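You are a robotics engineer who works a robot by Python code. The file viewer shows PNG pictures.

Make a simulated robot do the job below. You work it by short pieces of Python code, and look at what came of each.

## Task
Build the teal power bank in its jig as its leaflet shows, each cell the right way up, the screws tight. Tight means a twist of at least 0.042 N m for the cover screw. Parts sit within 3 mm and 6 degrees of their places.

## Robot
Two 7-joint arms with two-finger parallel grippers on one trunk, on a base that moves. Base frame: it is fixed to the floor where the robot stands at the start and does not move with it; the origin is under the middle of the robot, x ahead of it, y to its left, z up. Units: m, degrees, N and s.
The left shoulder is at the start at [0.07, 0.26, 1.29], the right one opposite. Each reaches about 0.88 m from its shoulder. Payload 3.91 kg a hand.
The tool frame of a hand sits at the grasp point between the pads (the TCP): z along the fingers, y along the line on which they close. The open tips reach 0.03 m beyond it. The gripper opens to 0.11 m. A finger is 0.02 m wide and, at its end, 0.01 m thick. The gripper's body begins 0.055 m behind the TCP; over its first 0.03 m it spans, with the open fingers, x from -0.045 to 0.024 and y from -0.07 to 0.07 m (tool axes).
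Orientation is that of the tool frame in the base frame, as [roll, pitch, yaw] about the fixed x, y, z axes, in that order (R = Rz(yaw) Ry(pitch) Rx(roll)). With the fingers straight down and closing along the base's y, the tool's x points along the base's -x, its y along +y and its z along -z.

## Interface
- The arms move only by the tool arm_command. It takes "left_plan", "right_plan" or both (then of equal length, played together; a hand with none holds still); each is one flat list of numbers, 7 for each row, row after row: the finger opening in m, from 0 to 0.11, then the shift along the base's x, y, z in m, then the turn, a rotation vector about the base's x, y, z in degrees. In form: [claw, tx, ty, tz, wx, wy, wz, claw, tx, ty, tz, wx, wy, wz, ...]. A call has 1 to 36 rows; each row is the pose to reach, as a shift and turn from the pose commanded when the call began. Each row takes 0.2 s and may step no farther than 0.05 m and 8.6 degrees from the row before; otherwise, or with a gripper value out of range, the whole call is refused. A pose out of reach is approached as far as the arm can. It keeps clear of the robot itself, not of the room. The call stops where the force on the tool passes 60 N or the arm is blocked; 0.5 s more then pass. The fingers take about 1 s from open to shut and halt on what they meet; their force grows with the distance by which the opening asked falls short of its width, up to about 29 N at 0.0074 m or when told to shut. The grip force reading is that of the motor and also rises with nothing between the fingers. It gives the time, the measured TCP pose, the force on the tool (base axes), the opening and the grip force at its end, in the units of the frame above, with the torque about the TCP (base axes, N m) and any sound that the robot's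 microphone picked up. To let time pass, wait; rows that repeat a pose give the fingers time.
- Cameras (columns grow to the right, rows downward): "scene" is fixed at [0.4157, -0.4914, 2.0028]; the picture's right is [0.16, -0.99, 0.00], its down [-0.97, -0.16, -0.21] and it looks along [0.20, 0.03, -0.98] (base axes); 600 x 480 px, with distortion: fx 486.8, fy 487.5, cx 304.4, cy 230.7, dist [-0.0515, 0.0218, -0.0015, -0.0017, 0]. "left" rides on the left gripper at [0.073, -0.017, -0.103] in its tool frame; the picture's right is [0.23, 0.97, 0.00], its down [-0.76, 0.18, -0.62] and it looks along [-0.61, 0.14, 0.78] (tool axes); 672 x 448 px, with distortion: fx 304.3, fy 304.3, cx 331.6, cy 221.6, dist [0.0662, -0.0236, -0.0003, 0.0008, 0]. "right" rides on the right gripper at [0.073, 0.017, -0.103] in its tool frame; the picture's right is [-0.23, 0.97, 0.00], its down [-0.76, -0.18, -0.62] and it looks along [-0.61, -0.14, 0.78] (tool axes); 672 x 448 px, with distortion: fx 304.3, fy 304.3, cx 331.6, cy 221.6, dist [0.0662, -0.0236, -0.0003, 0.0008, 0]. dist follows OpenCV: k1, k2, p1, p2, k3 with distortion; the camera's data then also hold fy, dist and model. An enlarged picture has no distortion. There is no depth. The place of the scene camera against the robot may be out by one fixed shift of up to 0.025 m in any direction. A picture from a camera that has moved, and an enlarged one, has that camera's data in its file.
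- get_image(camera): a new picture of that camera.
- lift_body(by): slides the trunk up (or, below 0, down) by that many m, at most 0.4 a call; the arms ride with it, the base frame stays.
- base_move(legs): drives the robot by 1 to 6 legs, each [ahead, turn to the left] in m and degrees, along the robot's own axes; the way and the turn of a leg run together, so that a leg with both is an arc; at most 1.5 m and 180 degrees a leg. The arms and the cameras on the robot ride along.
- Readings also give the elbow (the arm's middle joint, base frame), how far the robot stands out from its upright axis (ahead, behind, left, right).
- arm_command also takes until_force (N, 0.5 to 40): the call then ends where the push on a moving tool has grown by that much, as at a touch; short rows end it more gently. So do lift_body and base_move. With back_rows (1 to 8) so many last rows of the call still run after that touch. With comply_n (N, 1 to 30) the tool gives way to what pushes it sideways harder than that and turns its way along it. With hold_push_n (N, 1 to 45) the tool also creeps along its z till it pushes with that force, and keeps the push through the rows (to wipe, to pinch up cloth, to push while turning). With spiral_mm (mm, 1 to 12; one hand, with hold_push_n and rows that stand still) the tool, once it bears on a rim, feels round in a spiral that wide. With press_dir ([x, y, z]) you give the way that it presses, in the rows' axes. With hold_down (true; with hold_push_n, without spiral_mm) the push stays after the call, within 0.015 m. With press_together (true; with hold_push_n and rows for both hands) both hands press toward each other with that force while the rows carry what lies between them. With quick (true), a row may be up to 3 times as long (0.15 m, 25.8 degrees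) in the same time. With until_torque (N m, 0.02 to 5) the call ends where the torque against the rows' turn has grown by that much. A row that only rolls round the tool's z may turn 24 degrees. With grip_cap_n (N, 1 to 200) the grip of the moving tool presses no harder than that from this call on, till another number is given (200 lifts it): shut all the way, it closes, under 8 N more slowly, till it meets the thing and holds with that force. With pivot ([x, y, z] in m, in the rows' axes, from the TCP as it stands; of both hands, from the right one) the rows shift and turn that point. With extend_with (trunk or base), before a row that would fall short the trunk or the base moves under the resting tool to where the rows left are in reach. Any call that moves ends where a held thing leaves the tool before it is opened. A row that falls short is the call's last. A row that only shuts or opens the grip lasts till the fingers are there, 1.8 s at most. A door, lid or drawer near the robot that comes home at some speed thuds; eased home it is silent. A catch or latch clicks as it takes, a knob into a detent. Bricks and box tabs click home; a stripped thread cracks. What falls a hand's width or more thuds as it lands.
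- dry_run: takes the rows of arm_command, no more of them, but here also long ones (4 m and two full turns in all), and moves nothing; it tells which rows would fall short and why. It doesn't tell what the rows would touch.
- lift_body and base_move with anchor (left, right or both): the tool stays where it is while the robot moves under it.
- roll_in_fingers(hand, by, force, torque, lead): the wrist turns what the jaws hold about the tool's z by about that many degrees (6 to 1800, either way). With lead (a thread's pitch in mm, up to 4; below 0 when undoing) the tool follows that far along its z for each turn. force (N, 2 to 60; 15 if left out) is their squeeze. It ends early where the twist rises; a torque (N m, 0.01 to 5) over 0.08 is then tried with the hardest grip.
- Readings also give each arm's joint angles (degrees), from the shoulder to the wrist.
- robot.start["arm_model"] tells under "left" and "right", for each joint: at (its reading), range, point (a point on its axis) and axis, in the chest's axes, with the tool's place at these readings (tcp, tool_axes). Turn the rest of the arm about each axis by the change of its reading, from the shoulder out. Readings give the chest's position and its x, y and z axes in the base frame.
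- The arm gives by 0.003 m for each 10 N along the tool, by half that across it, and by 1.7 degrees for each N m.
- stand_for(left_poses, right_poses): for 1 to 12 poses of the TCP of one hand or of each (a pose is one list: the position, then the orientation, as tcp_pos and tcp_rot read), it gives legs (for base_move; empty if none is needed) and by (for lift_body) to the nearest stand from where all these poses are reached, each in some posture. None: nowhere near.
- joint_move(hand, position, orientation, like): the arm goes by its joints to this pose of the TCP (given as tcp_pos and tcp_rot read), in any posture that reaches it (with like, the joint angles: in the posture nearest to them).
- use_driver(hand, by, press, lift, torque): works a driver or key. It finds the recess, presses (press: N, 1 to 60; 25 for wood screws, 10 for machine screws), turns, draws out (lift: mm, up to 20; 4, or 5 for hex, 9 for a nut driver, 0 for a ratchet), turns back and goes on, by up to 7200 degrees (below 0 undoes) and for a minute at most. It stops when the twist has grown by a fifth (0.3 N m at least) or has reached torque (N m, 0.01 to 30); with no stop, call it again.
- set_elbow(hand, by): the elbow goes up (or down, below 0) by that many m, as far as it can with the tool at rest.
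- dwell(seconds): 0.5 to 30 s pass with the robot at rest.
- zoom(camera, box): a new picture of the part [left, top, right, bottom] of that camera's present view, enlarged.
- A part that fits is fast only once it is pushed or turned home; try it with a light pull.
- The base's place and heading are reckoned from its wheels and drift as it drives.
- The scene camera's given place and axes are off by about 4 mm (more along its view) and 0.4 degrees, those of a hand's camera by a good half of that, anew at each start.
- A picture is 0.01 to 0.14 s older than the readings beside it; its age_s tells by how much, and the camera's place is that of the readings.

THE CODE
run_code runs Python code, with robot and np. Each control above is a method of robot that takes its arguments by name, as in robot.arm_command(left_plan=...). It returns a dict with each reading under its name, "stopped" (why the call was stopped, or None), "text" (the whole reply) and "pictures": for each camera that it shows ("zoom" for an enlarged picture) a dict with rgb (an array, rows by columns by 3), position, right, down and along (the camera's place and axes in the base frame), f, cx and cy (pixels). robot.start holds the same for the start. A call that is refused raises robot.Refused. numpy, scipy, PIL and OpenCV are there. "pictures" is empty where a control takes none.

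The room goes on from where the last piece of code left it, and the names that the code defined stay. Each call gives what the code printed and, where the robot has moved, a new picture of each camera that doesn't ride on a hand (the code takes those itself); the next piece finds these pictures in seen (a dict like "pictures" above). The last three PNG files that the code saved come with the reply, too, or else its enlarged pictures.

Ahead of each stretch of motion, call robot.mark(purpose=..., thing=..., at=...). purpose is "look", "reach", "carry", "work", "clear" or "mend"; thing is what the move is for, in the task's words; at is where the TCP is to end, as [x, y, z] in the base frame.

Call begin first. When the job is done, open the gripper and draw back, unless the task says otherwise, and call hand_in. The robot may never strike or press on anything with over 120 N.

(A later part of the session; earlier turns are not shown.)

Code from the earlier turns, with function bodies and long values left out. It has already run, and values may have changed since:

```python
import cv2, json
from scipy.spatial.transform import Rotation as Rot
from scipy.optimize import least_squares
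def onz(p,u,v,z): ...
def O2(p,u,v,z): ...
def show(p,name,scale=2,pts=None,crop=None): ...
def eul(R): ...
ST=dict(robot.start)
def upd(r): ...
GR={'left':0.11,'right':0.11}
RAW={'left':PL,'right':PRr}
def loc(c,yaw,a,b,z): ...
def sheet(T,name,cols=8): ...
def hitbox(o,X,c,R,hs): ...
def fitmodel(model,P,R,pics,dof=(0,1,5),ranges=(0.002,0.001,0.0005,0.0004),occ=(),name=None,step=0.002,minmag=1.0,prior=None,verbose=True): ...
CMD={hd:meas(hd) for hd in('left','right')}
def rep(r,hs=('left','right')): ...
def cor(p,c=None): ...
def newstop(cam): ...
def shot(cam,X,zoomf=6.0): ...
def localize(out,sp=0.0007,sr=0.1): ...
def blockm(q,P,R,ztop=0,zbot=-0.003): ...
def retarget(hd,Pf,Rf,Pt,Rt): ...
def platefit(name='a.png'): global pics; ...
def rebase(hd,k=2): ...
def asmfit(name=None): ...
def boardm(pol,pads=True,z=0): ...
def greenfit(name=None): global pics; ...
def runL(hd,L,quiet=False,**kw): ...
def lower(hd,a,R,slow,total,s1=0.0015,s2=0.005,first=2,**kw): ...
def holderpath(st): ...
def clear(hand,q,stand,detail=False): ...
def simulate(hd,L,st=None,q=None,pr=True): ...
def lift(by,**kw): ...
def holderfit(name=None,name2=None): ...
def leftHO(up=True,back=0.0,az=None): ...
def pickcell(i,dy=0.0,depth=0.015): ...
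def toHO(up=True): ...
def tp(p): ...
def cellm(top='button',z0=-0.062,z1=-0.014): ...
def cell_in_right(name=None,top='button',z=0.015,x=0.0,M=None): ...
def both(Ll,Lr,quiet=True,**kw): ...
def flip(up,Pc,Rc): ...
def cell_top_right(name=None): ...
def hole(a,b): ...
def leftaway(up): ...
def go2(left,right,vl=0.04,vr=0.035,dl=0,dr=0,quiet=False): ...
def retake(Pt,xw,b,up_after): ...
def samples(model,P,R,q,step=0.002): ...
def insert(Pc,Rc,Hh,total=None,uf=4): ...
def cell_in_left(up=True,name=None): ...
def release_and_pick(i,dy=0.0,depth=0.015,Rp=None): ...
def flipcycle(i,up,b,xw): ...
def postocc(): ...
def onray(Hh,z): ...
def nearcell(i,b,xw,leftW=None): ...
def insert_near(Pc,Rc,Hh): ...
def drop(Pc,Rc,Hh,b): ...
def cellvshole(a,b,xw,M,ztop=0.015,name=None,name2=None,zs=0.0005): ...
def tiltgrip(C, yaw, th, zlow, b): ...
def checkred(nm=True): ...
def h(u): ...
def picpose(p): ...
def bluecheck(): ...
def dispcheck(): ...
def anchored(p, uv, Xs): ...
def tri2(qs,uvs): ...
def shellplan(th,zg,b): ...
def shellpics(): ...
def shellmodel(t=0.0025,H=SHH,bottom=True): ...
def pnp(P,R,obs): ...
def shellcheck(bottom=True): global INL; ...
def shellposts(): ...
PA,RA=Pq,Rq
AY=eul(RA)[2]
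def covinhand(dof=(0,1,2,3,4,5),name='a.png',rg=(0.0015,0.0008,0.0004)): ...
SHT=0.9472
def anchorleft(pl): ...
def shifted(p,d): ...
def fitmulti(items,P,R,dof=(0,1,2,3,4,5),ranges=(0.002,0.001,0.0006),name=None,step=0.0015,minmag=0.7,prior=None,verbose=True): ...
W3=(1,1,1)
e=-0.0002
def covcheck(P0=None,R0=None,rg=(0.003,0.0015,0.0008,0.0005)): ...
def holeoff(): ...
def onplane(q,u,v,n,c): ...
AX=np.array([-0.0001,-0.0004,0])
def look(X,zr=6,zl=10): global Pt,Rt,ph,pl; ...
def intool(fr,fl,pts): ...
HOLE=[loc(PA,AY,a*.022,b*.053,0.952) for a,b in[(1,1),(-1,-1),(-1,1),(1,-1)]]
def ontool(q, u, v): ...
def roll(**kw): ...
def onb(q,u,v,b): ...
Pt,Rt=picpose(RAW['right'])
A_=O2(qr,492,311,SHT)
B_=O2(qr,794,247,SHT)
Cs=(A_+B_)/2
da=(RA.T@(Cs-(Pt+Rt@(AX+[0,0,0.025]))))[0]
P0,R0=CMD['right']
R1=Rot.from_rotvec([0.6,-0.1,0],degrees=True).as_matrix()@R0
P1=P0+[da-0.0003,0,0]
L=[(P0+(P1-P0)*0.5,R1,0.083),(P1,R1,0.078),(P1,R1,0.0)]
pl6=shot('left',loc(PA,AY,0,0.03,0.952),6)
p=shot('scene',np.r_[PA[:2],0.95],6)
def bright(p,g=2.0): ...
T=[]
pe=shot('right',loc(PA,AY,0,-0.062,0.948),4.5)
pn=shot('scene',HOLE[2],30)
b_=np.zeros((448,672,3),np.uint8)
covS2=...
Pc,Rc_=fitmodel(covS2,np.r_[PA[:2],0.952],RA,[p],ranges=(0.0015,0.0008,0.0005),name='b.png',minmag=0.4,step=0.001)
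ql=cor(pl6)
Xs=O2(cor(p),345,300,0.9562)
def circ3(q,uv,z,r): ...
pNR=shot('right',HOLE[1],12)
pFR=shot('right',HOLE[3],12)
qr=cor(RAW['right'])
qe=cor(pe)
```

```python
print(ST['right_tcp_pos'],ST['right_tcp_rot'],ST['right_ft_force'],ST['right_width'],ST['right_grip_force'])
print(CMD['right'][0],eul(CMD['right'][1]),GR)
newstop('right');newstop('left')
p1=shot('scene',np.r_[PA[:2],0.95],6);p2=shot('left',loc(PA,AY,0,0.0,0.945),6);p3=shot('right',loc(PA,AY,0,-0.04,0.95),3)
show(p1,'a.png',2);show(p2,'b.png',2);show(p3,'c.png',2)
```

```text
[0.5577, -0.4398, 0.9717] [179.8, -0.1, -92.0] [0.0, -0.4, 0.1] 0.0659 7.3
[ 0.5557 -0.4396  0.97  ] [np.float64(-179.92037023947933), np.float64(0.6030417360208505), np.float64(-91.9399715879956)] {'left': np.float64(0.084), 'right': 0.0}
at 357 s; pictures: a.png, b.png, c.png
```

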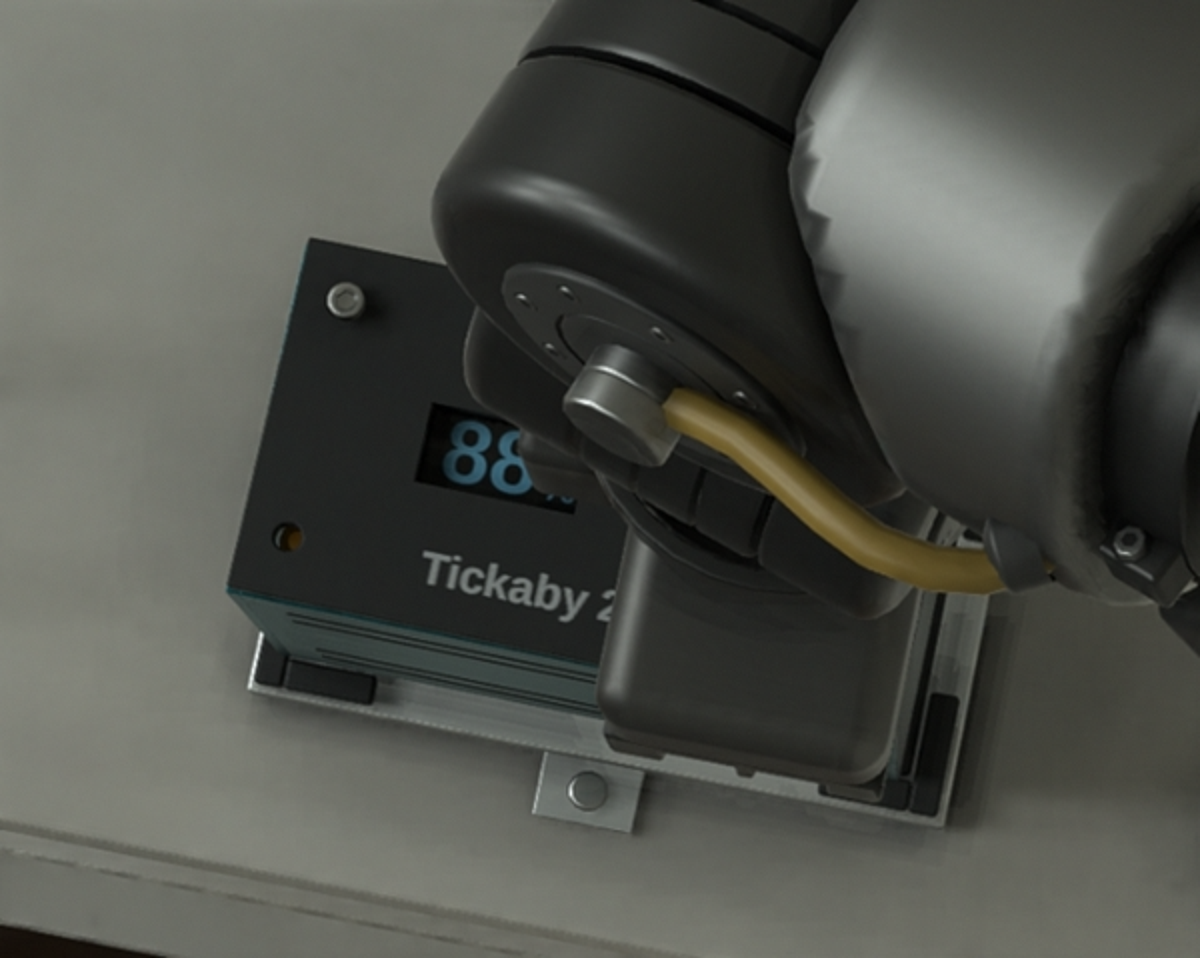

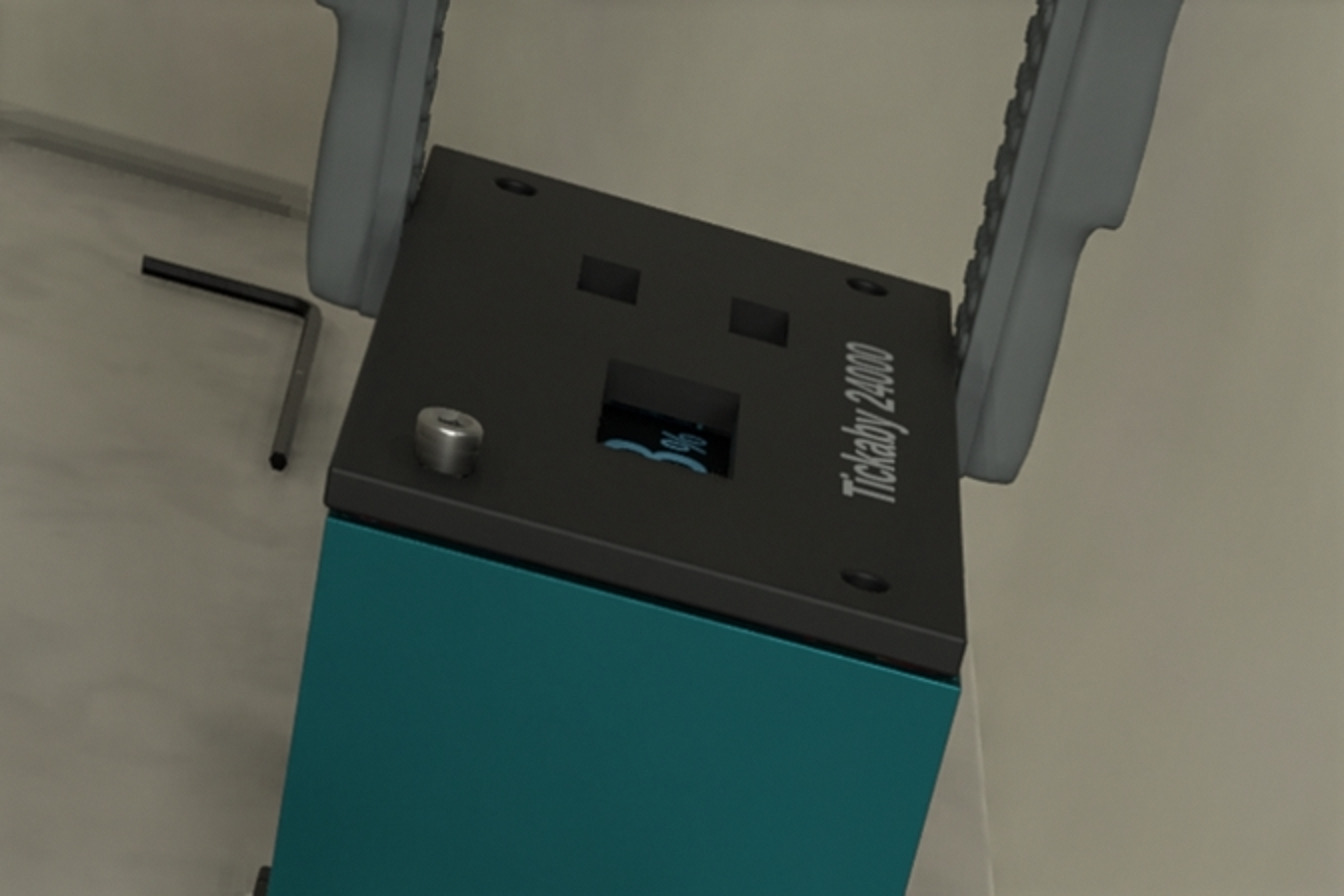

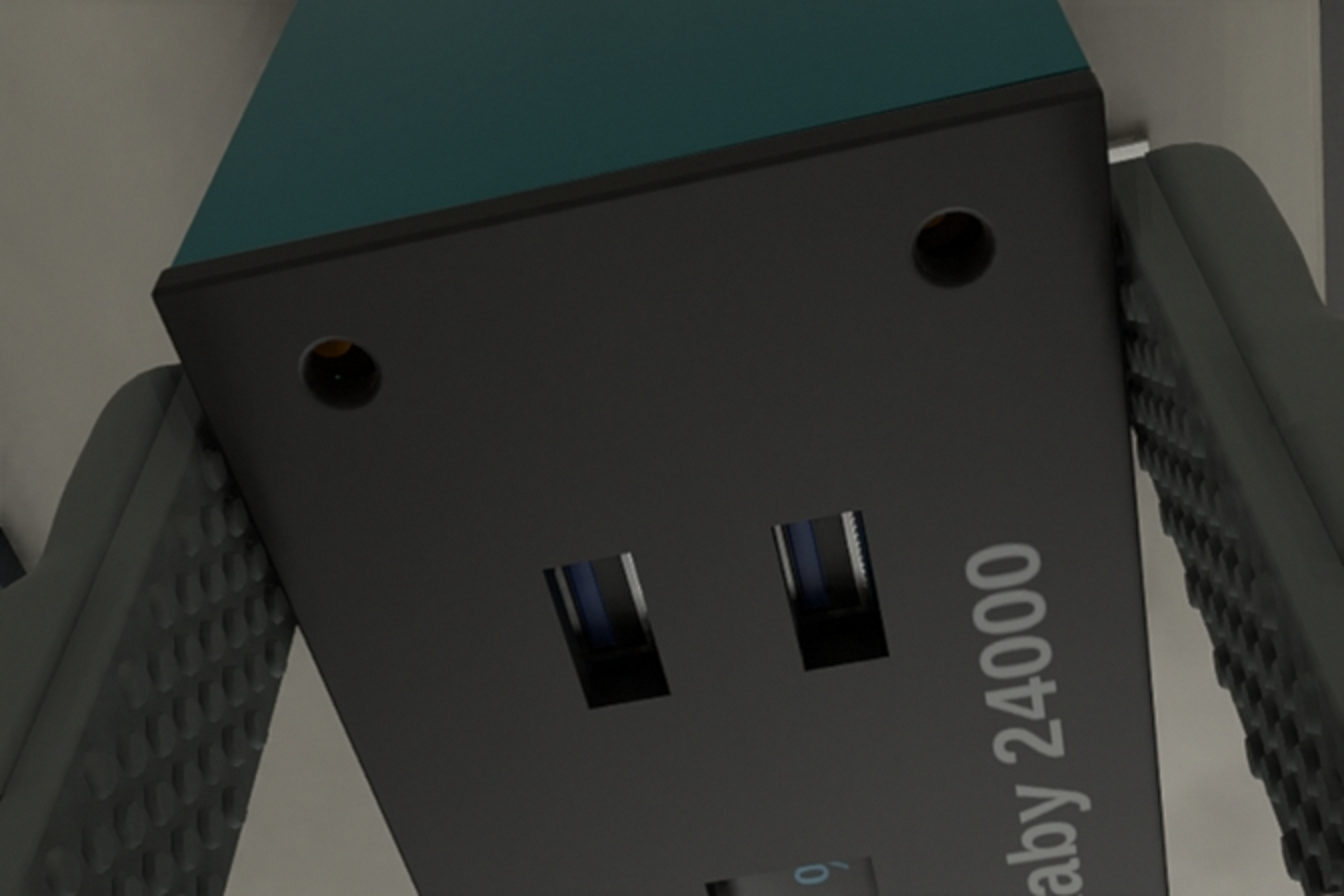

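```python
robot.mark(purpose='mend',thing='black cover',at=[0.5587,-0.441,0.9717])
r=upd(robot.arm_command(right_plan=[0,0.0005,-0.0006,0,0,0,0, 0,0.001,-0.0012,0,0,0,0],until_force=2.5));rep(r,('right',))
if r['stopped'] is None: CMD['right']=(CMD['right'][0]+[0.001,-0.0012,0],CMD['right'][1])
newstop('right');newstop('left')
p1=shot('scene',np.r_[PA[:2],0.95],6);p2=shot('left',loc(PA,AY,0,0.0,0.945),6);p3=shot('right',loc(PA,AY,0,-0.04,0.95),3)
show(p1,'a.png',2);show(p2,'b.png',2);show(p3,'c.png',2)
```

```text
t 357.6 stopped: None
  right [0.5579, -0.4403, 0.9716] [179.7, -0.1, -92.0] F [0.2, -0.1, -0.2] M [0.0, 0.03, -0.03] w 0.0659 g 6.9
     q [94.2, 37.9, -117.7, 118.6, -66.3, -8.6, 71.0] {'shelf': 0.159, 'back': 0.305, 'wall': 0.134, 'bench': 0.173}
at 358 s; pictures: scene, a.png, b.png, c.png
```

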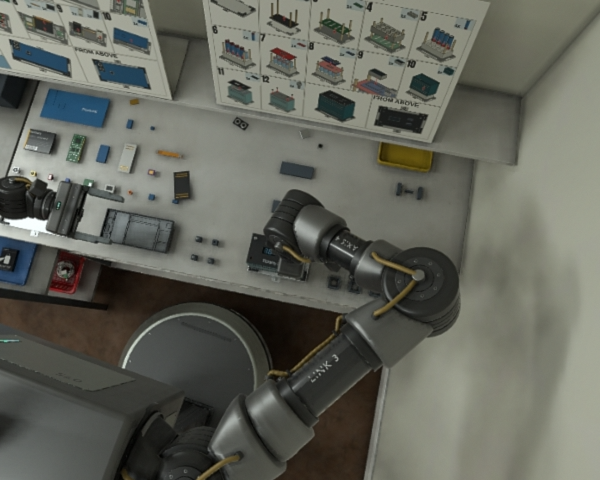

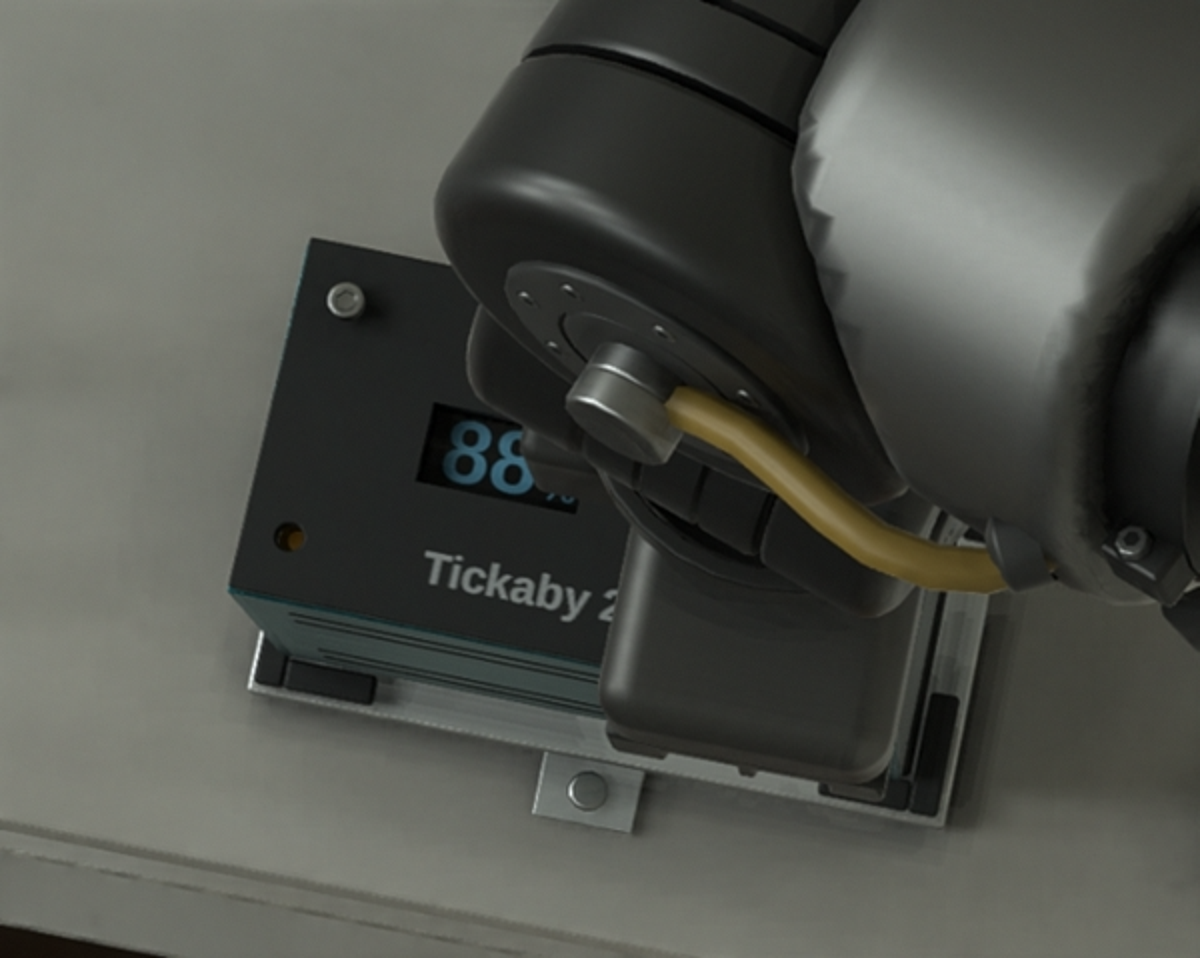

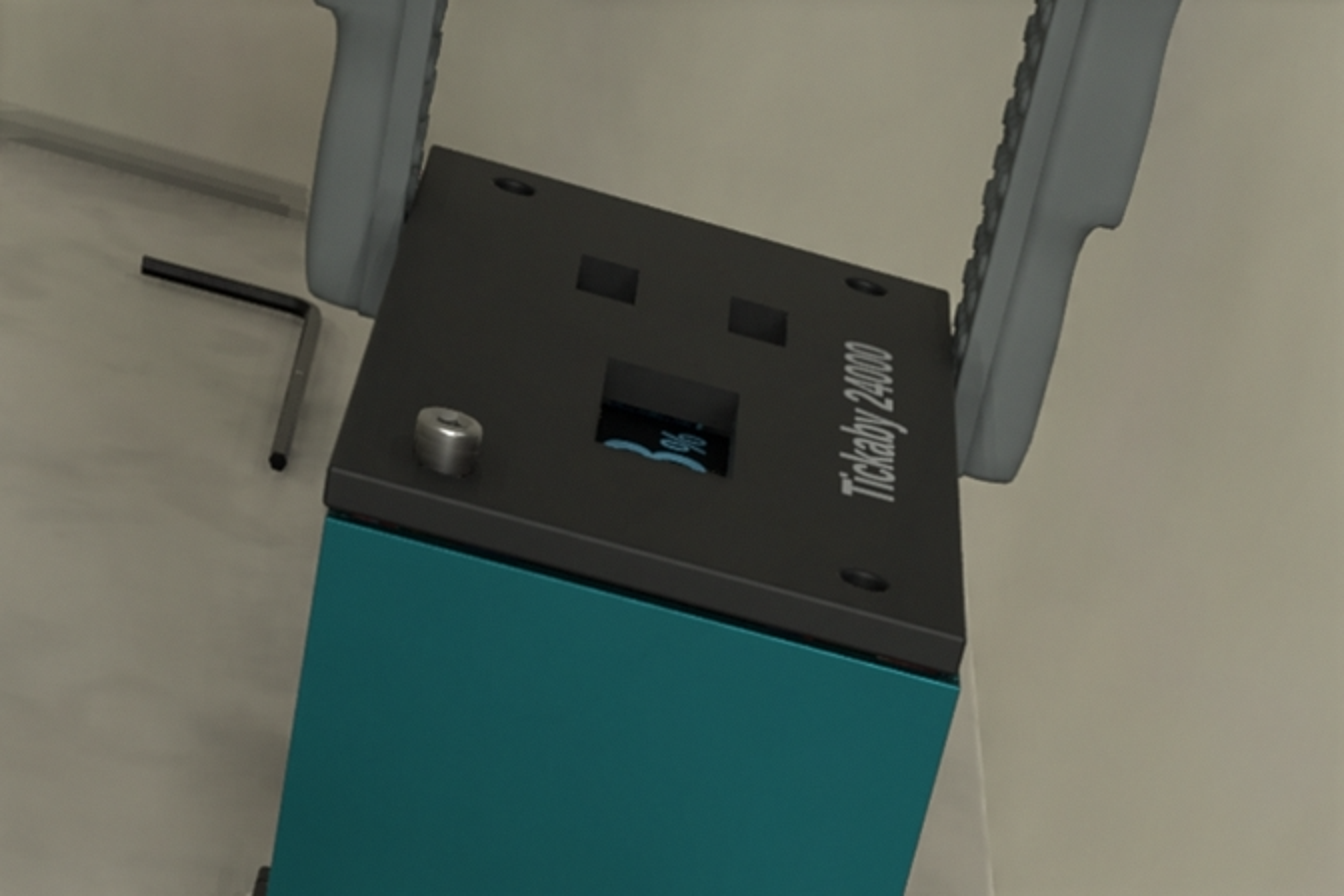

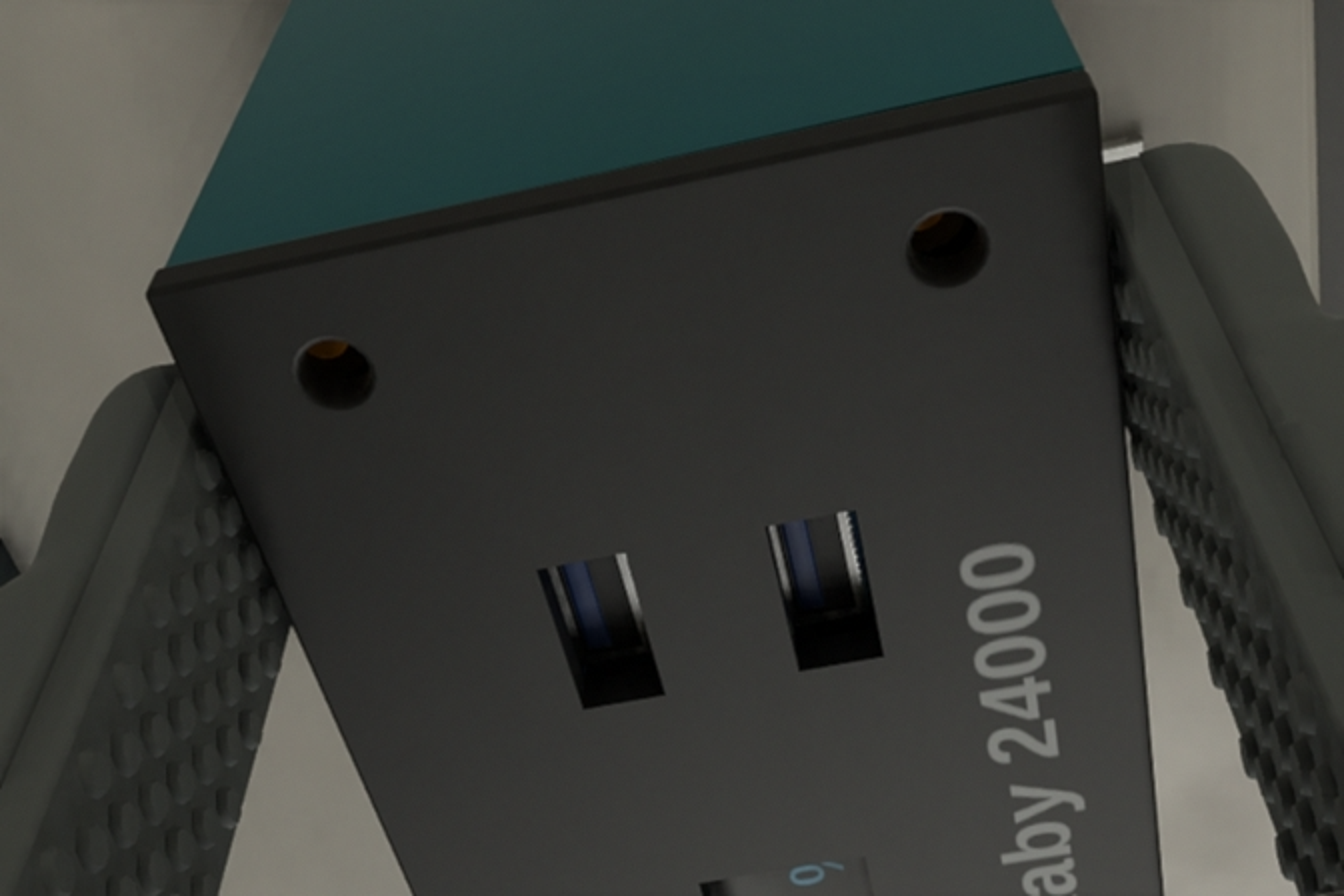

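```python
T=[]
for X in (HOLE[3],HOLE[1]):
    p_=shot('right',np.array(X),14);T.append(bright(p_,2.5))
for X in (loc(PA,AY,0.033,-0.062,0.949),loc(PA,AY,-0.033,-0.062,0.949)):
    p_=shot('right',np.array(X),12);T.append(bright(p_,2.0))
sheet(T,'a.png',2)
T=[]
for X in (loc(PA,AY,0.03,0.062,0.949),loc(PA,AY,-0.03,0.062,0.949)):
    p_=shot('left',np.array(X),20);T.append(bright(p_,2.0))
for X in (HOLE[0],HOLE[2]):
    p_=shot('scene',np.array(X),24);T.append(cv2.resize(bright(p_,1.6),(672,448)))
sheet(T,'b.png',2)
```

```text
at 358 s; pictures: a.png, b.png
```

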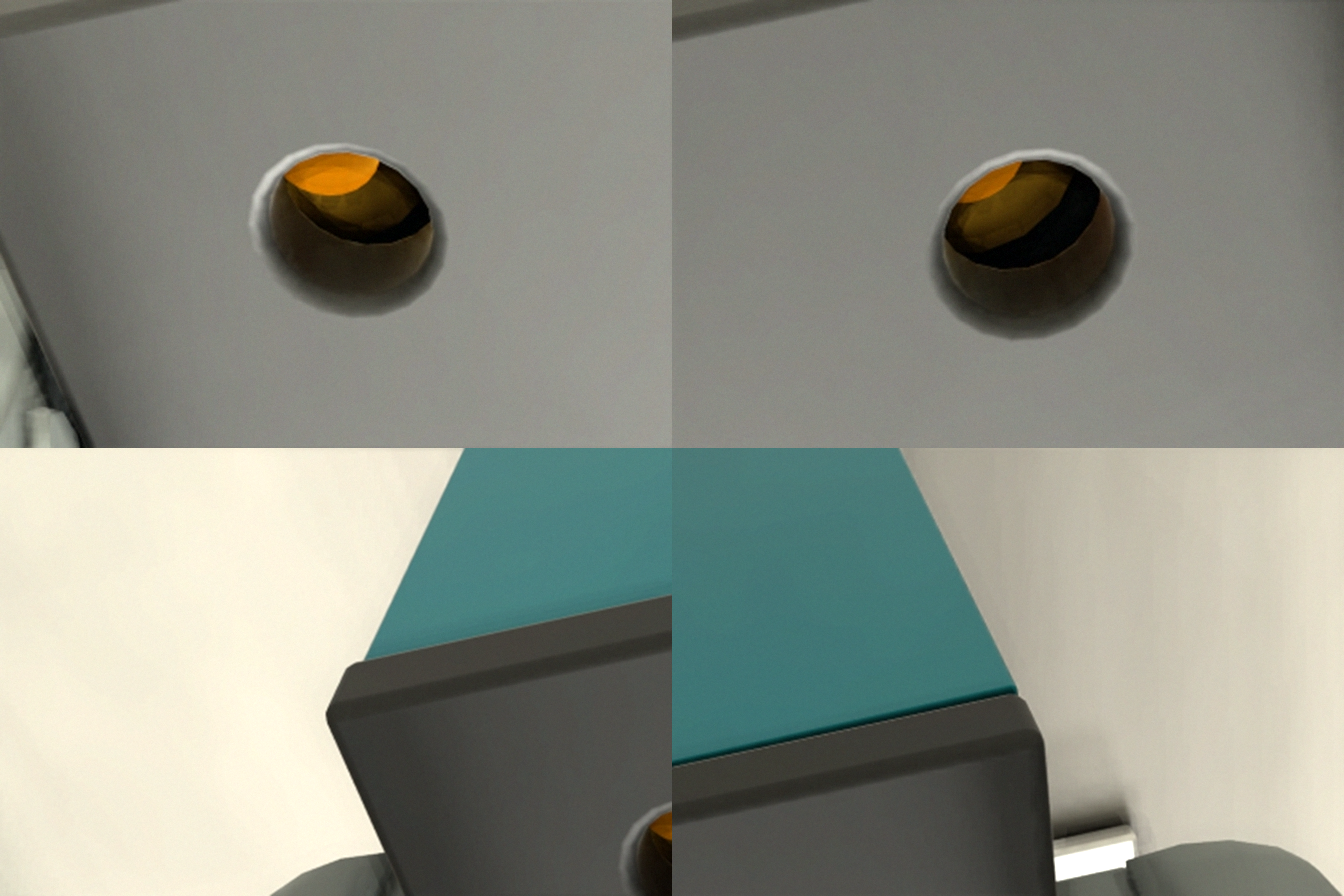

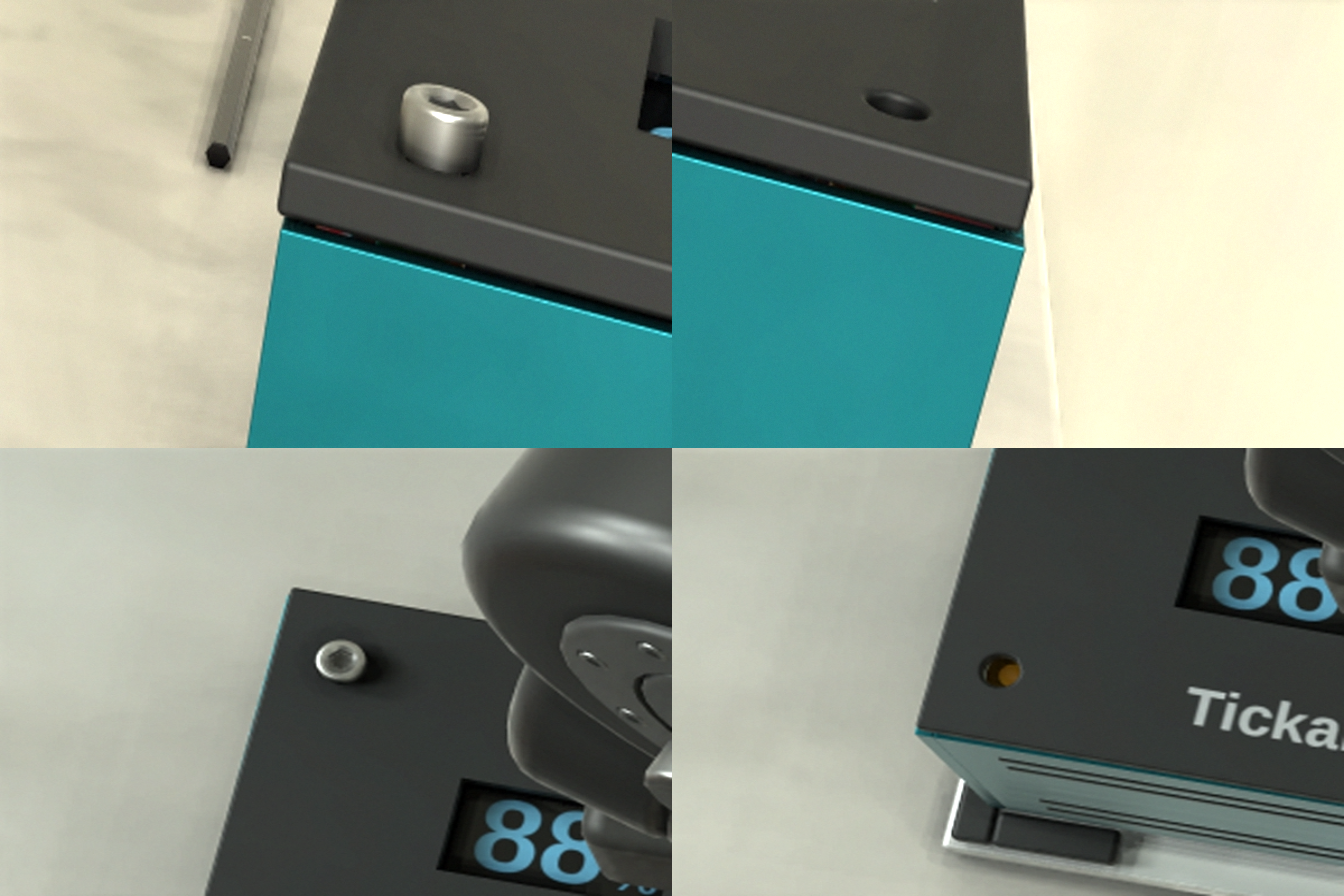

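```python
r=upd(robot.arm_command(right_plan=[0,0.0005,-0.0004,0,0,0,0, 0,0.001,-0.0008,0,0,0,0],until_force=2.5));rep(r,('right',))
if r['stopped'] is None: CMD['right']=(CMD['right'][0]+[0.001,-0.0008,0],CMD['right'][1])
def rcheck():
    newstop('right');newstop('left');T=[]
    global PHs
    PHs=[]
    for X in (HOLE[3],HOLE[1]):
        p_=shot('right',np.array(X),14);T.append(bright(p_,2.5));PHs.append(p_)
    for X in (loc(PA,AY,0.033,-0.062,0.949),loc(PA,AY,-0.033,-0.062,0.949)):
        p_=shot('right',np.array(X),12);T.append(bright(p_,2.0))
    sheet(T,'a.png',2)
    T=[]
    for X in (loc(PA,AY,0.03,0.062,0.949),loc(PA,AY,-0.03,0.062,0.949)):
        p_=shot('left',np.array(X),20);T.append(bright(p_,2.0))
    for X in (HOLE[0],HOLE[2]):
        p_=shot('scene',np.array(X),24);T.append(cv2.resize(bright(p_,1.6),(672,448)))
    sheet(T,'b.png',2)
rcheck()
```

```text
t 358.2 stopped: None
  right [0.5595, -0.4412, 0.9701] [179.7, -0.1, -92.0] F [-0.5, 0.2, 0.1] M [0.0, 0.08, -0.02] w 0.0658 g 6.9
     q [94.2, 37.9, -117.6, 118.3, -66.3, -8.4, 70.7] {'shelf': 0.158, 'back': 0.304, 'wall': 0.134, 'bench': 0.173}
at 358 s; pictures: scene, a.png, b.png
```

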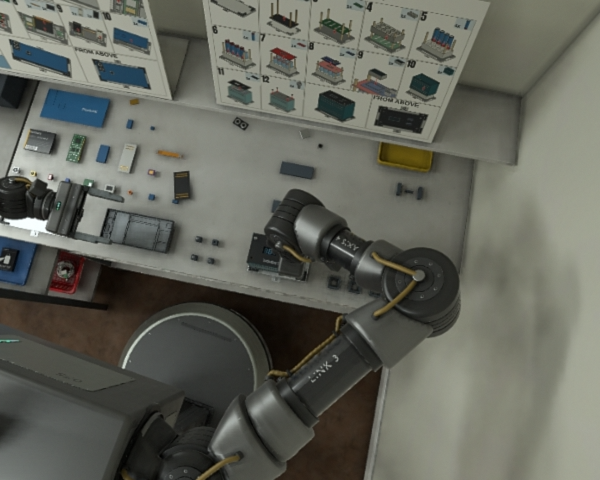

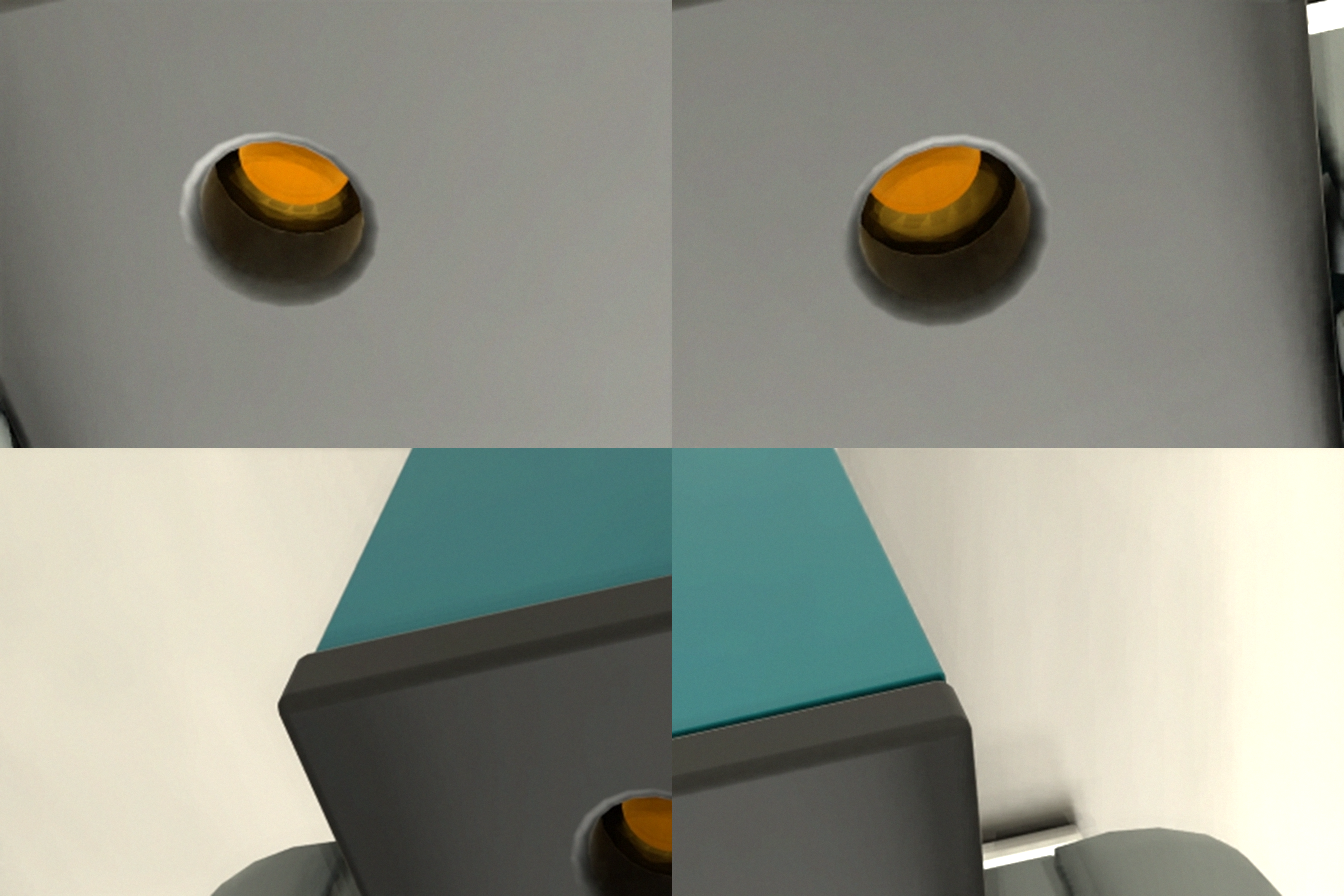

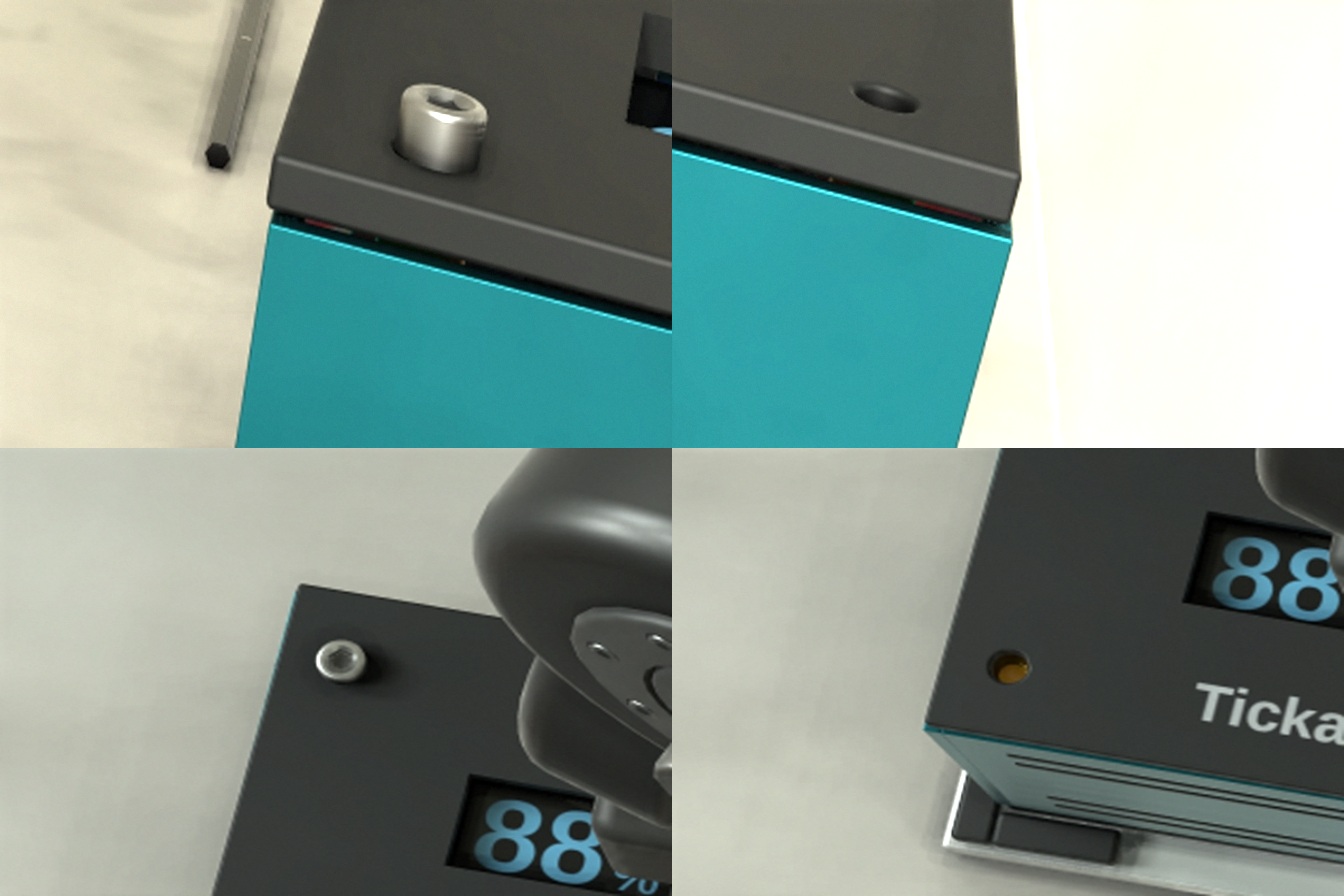

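```python
pl=shot('left',loc(PA,AY,0,0.0,0.95),9);im=dict(pl);im['rgb']=bright(pl,1.8);show(im,'a.png',2)
pr=shot('right',loc(PA,AY,0,-0.058,0.95),3.5);im=dict(pr);im['rgb']=bright(pr,1.8);show(im,'b.png',2)
print(pl['position'],pl['f'],pr['position'],pr['f'])
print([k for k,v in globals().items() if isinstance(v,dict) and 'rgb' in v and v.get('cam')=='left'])
```

```text
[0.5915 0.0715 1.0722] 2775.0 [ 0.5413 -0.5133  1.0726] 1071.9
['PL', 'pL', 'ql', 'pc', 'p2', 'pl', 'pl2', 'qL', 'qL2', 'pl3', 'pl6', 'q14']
at 358 s; pictures: a.png, b.png
```

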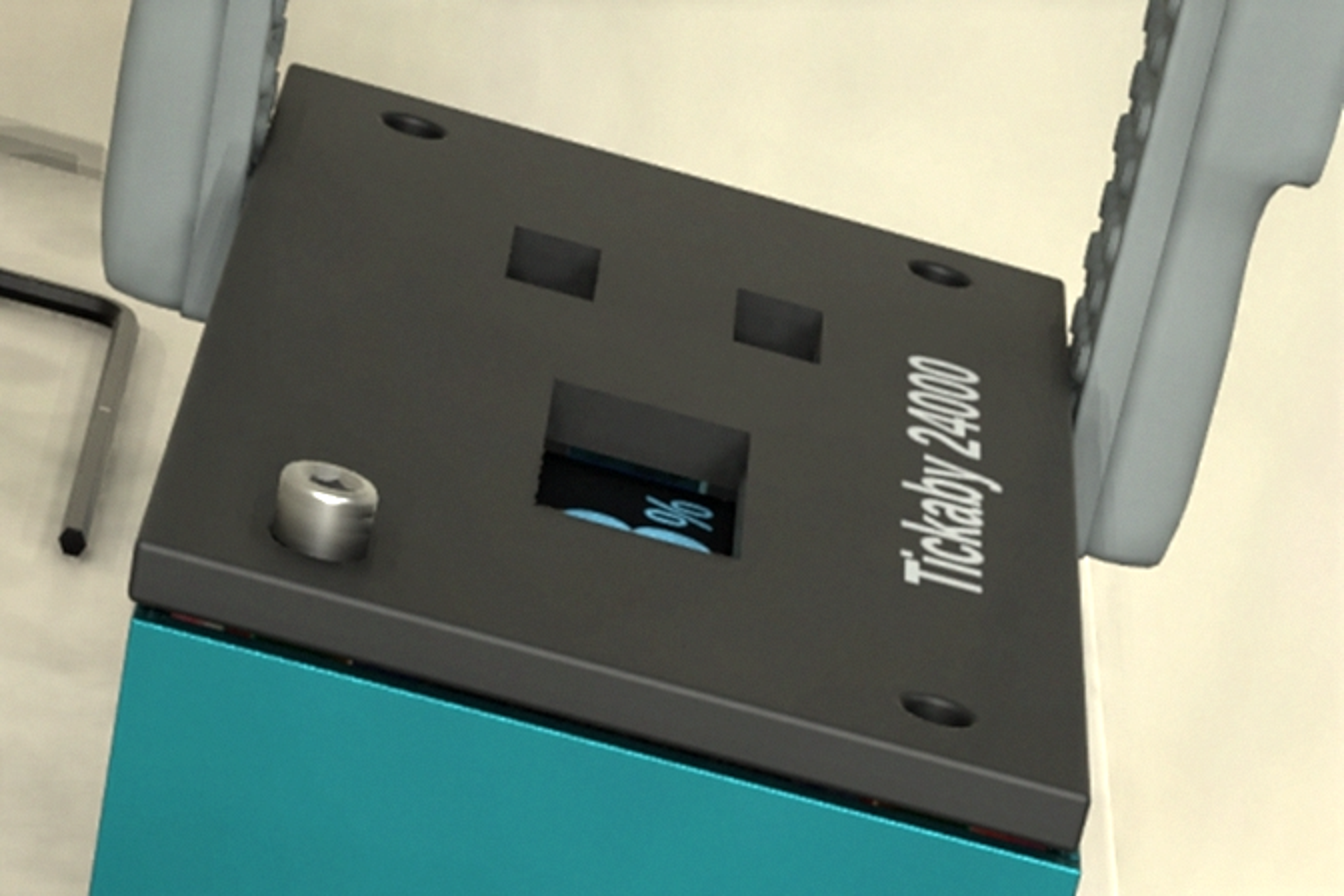

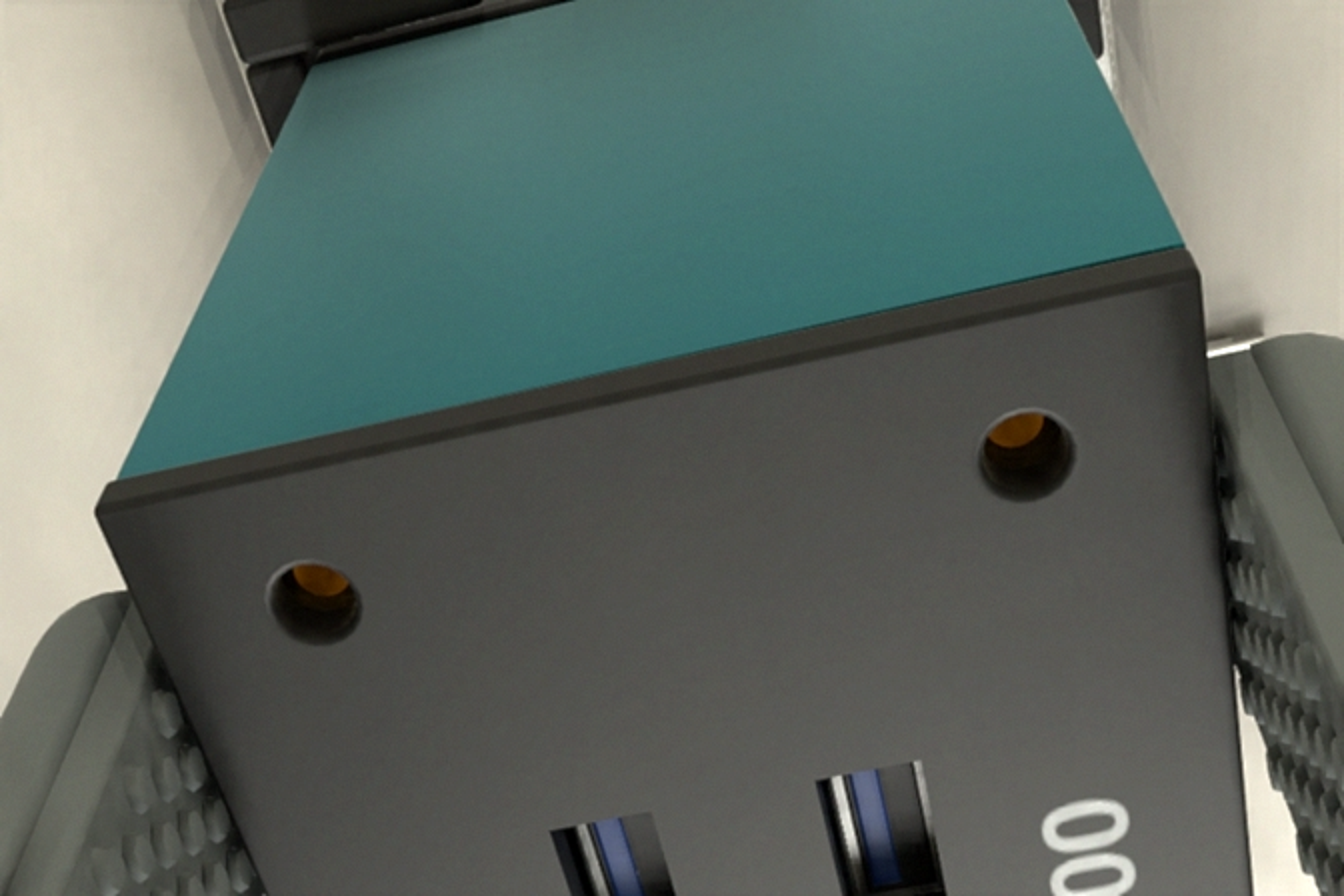

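```python
q=cor(pl)
for nm,(u,v),b in (('FL top',(137,545),0.062),('NL top',(1089,797),0.062),('FR top',(293,64),-0.062),('NR top',(1064,280),-0.062),('FL bot',(132,598),0.062),('NL bot',(1080,853),0.062),('shell FL',(134,617),0.063),('shell NL',(1078,870),0.063)):
    print(nm,onb(q,u,v,b))
q=cor(pr)
for nm,(u,v),z in (('FR top',(96,515),0.952),('NR top',(1200,278),0.952),('FR bot',(112,482),0.948),('NR bot',(1186,249),0.948),('shell NR',(1184,243),0.9472),('shell FR base',(312,66),0.86),('holeFR',(315,602),0.952),('holeNR',(1027,454),0.952)):
    print(nm,(RA.T@(O2(q,u,v,z)-PA)*1e3).round(2))
pr2=shot('right',loc(PA,AY,0,-0.062,0.86),5);im=dict(pr2);im['rgb']=bright(pr2,2.2);show(im,'b.png',2)
pl2=shot('left',loc(PA,AY,0,0.062,0.89),7);im=dict(pl2);im['rgb']=bright(pl2,2.0);show(im,'a.png',2)
```

```text
FL top [35.26 62.   96.42]
NL top [-30.15  62.    96.58]
FR top [ 34.12 -62.    97.24]
NR top [-31.23 -62.    97.31]
FL bot [35.07 62.   93.21]
NL bot [-30.55  62.    93.04]
shell FL [34.71 63.   92.42]
shell NL [-30.61  63.    92.28]
FR top [ 34.04 -62.24  96.  ]
NR top [-31.16 -61.46  96.  ]
FR bot [ 33.89 -62.39  92.  ]
NR bot [-31.1  -61.62  92.  ]
shell NR [-31.13 -61.67  91.2 ]
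shell FR base [ 34.65 -61.67   4.  ]
holeFR [ 23.39 -53.69  96.  ]
holeNR [-20.35 -53.25  96.  ]
at 358 s; pictures: b.png, a.png
```

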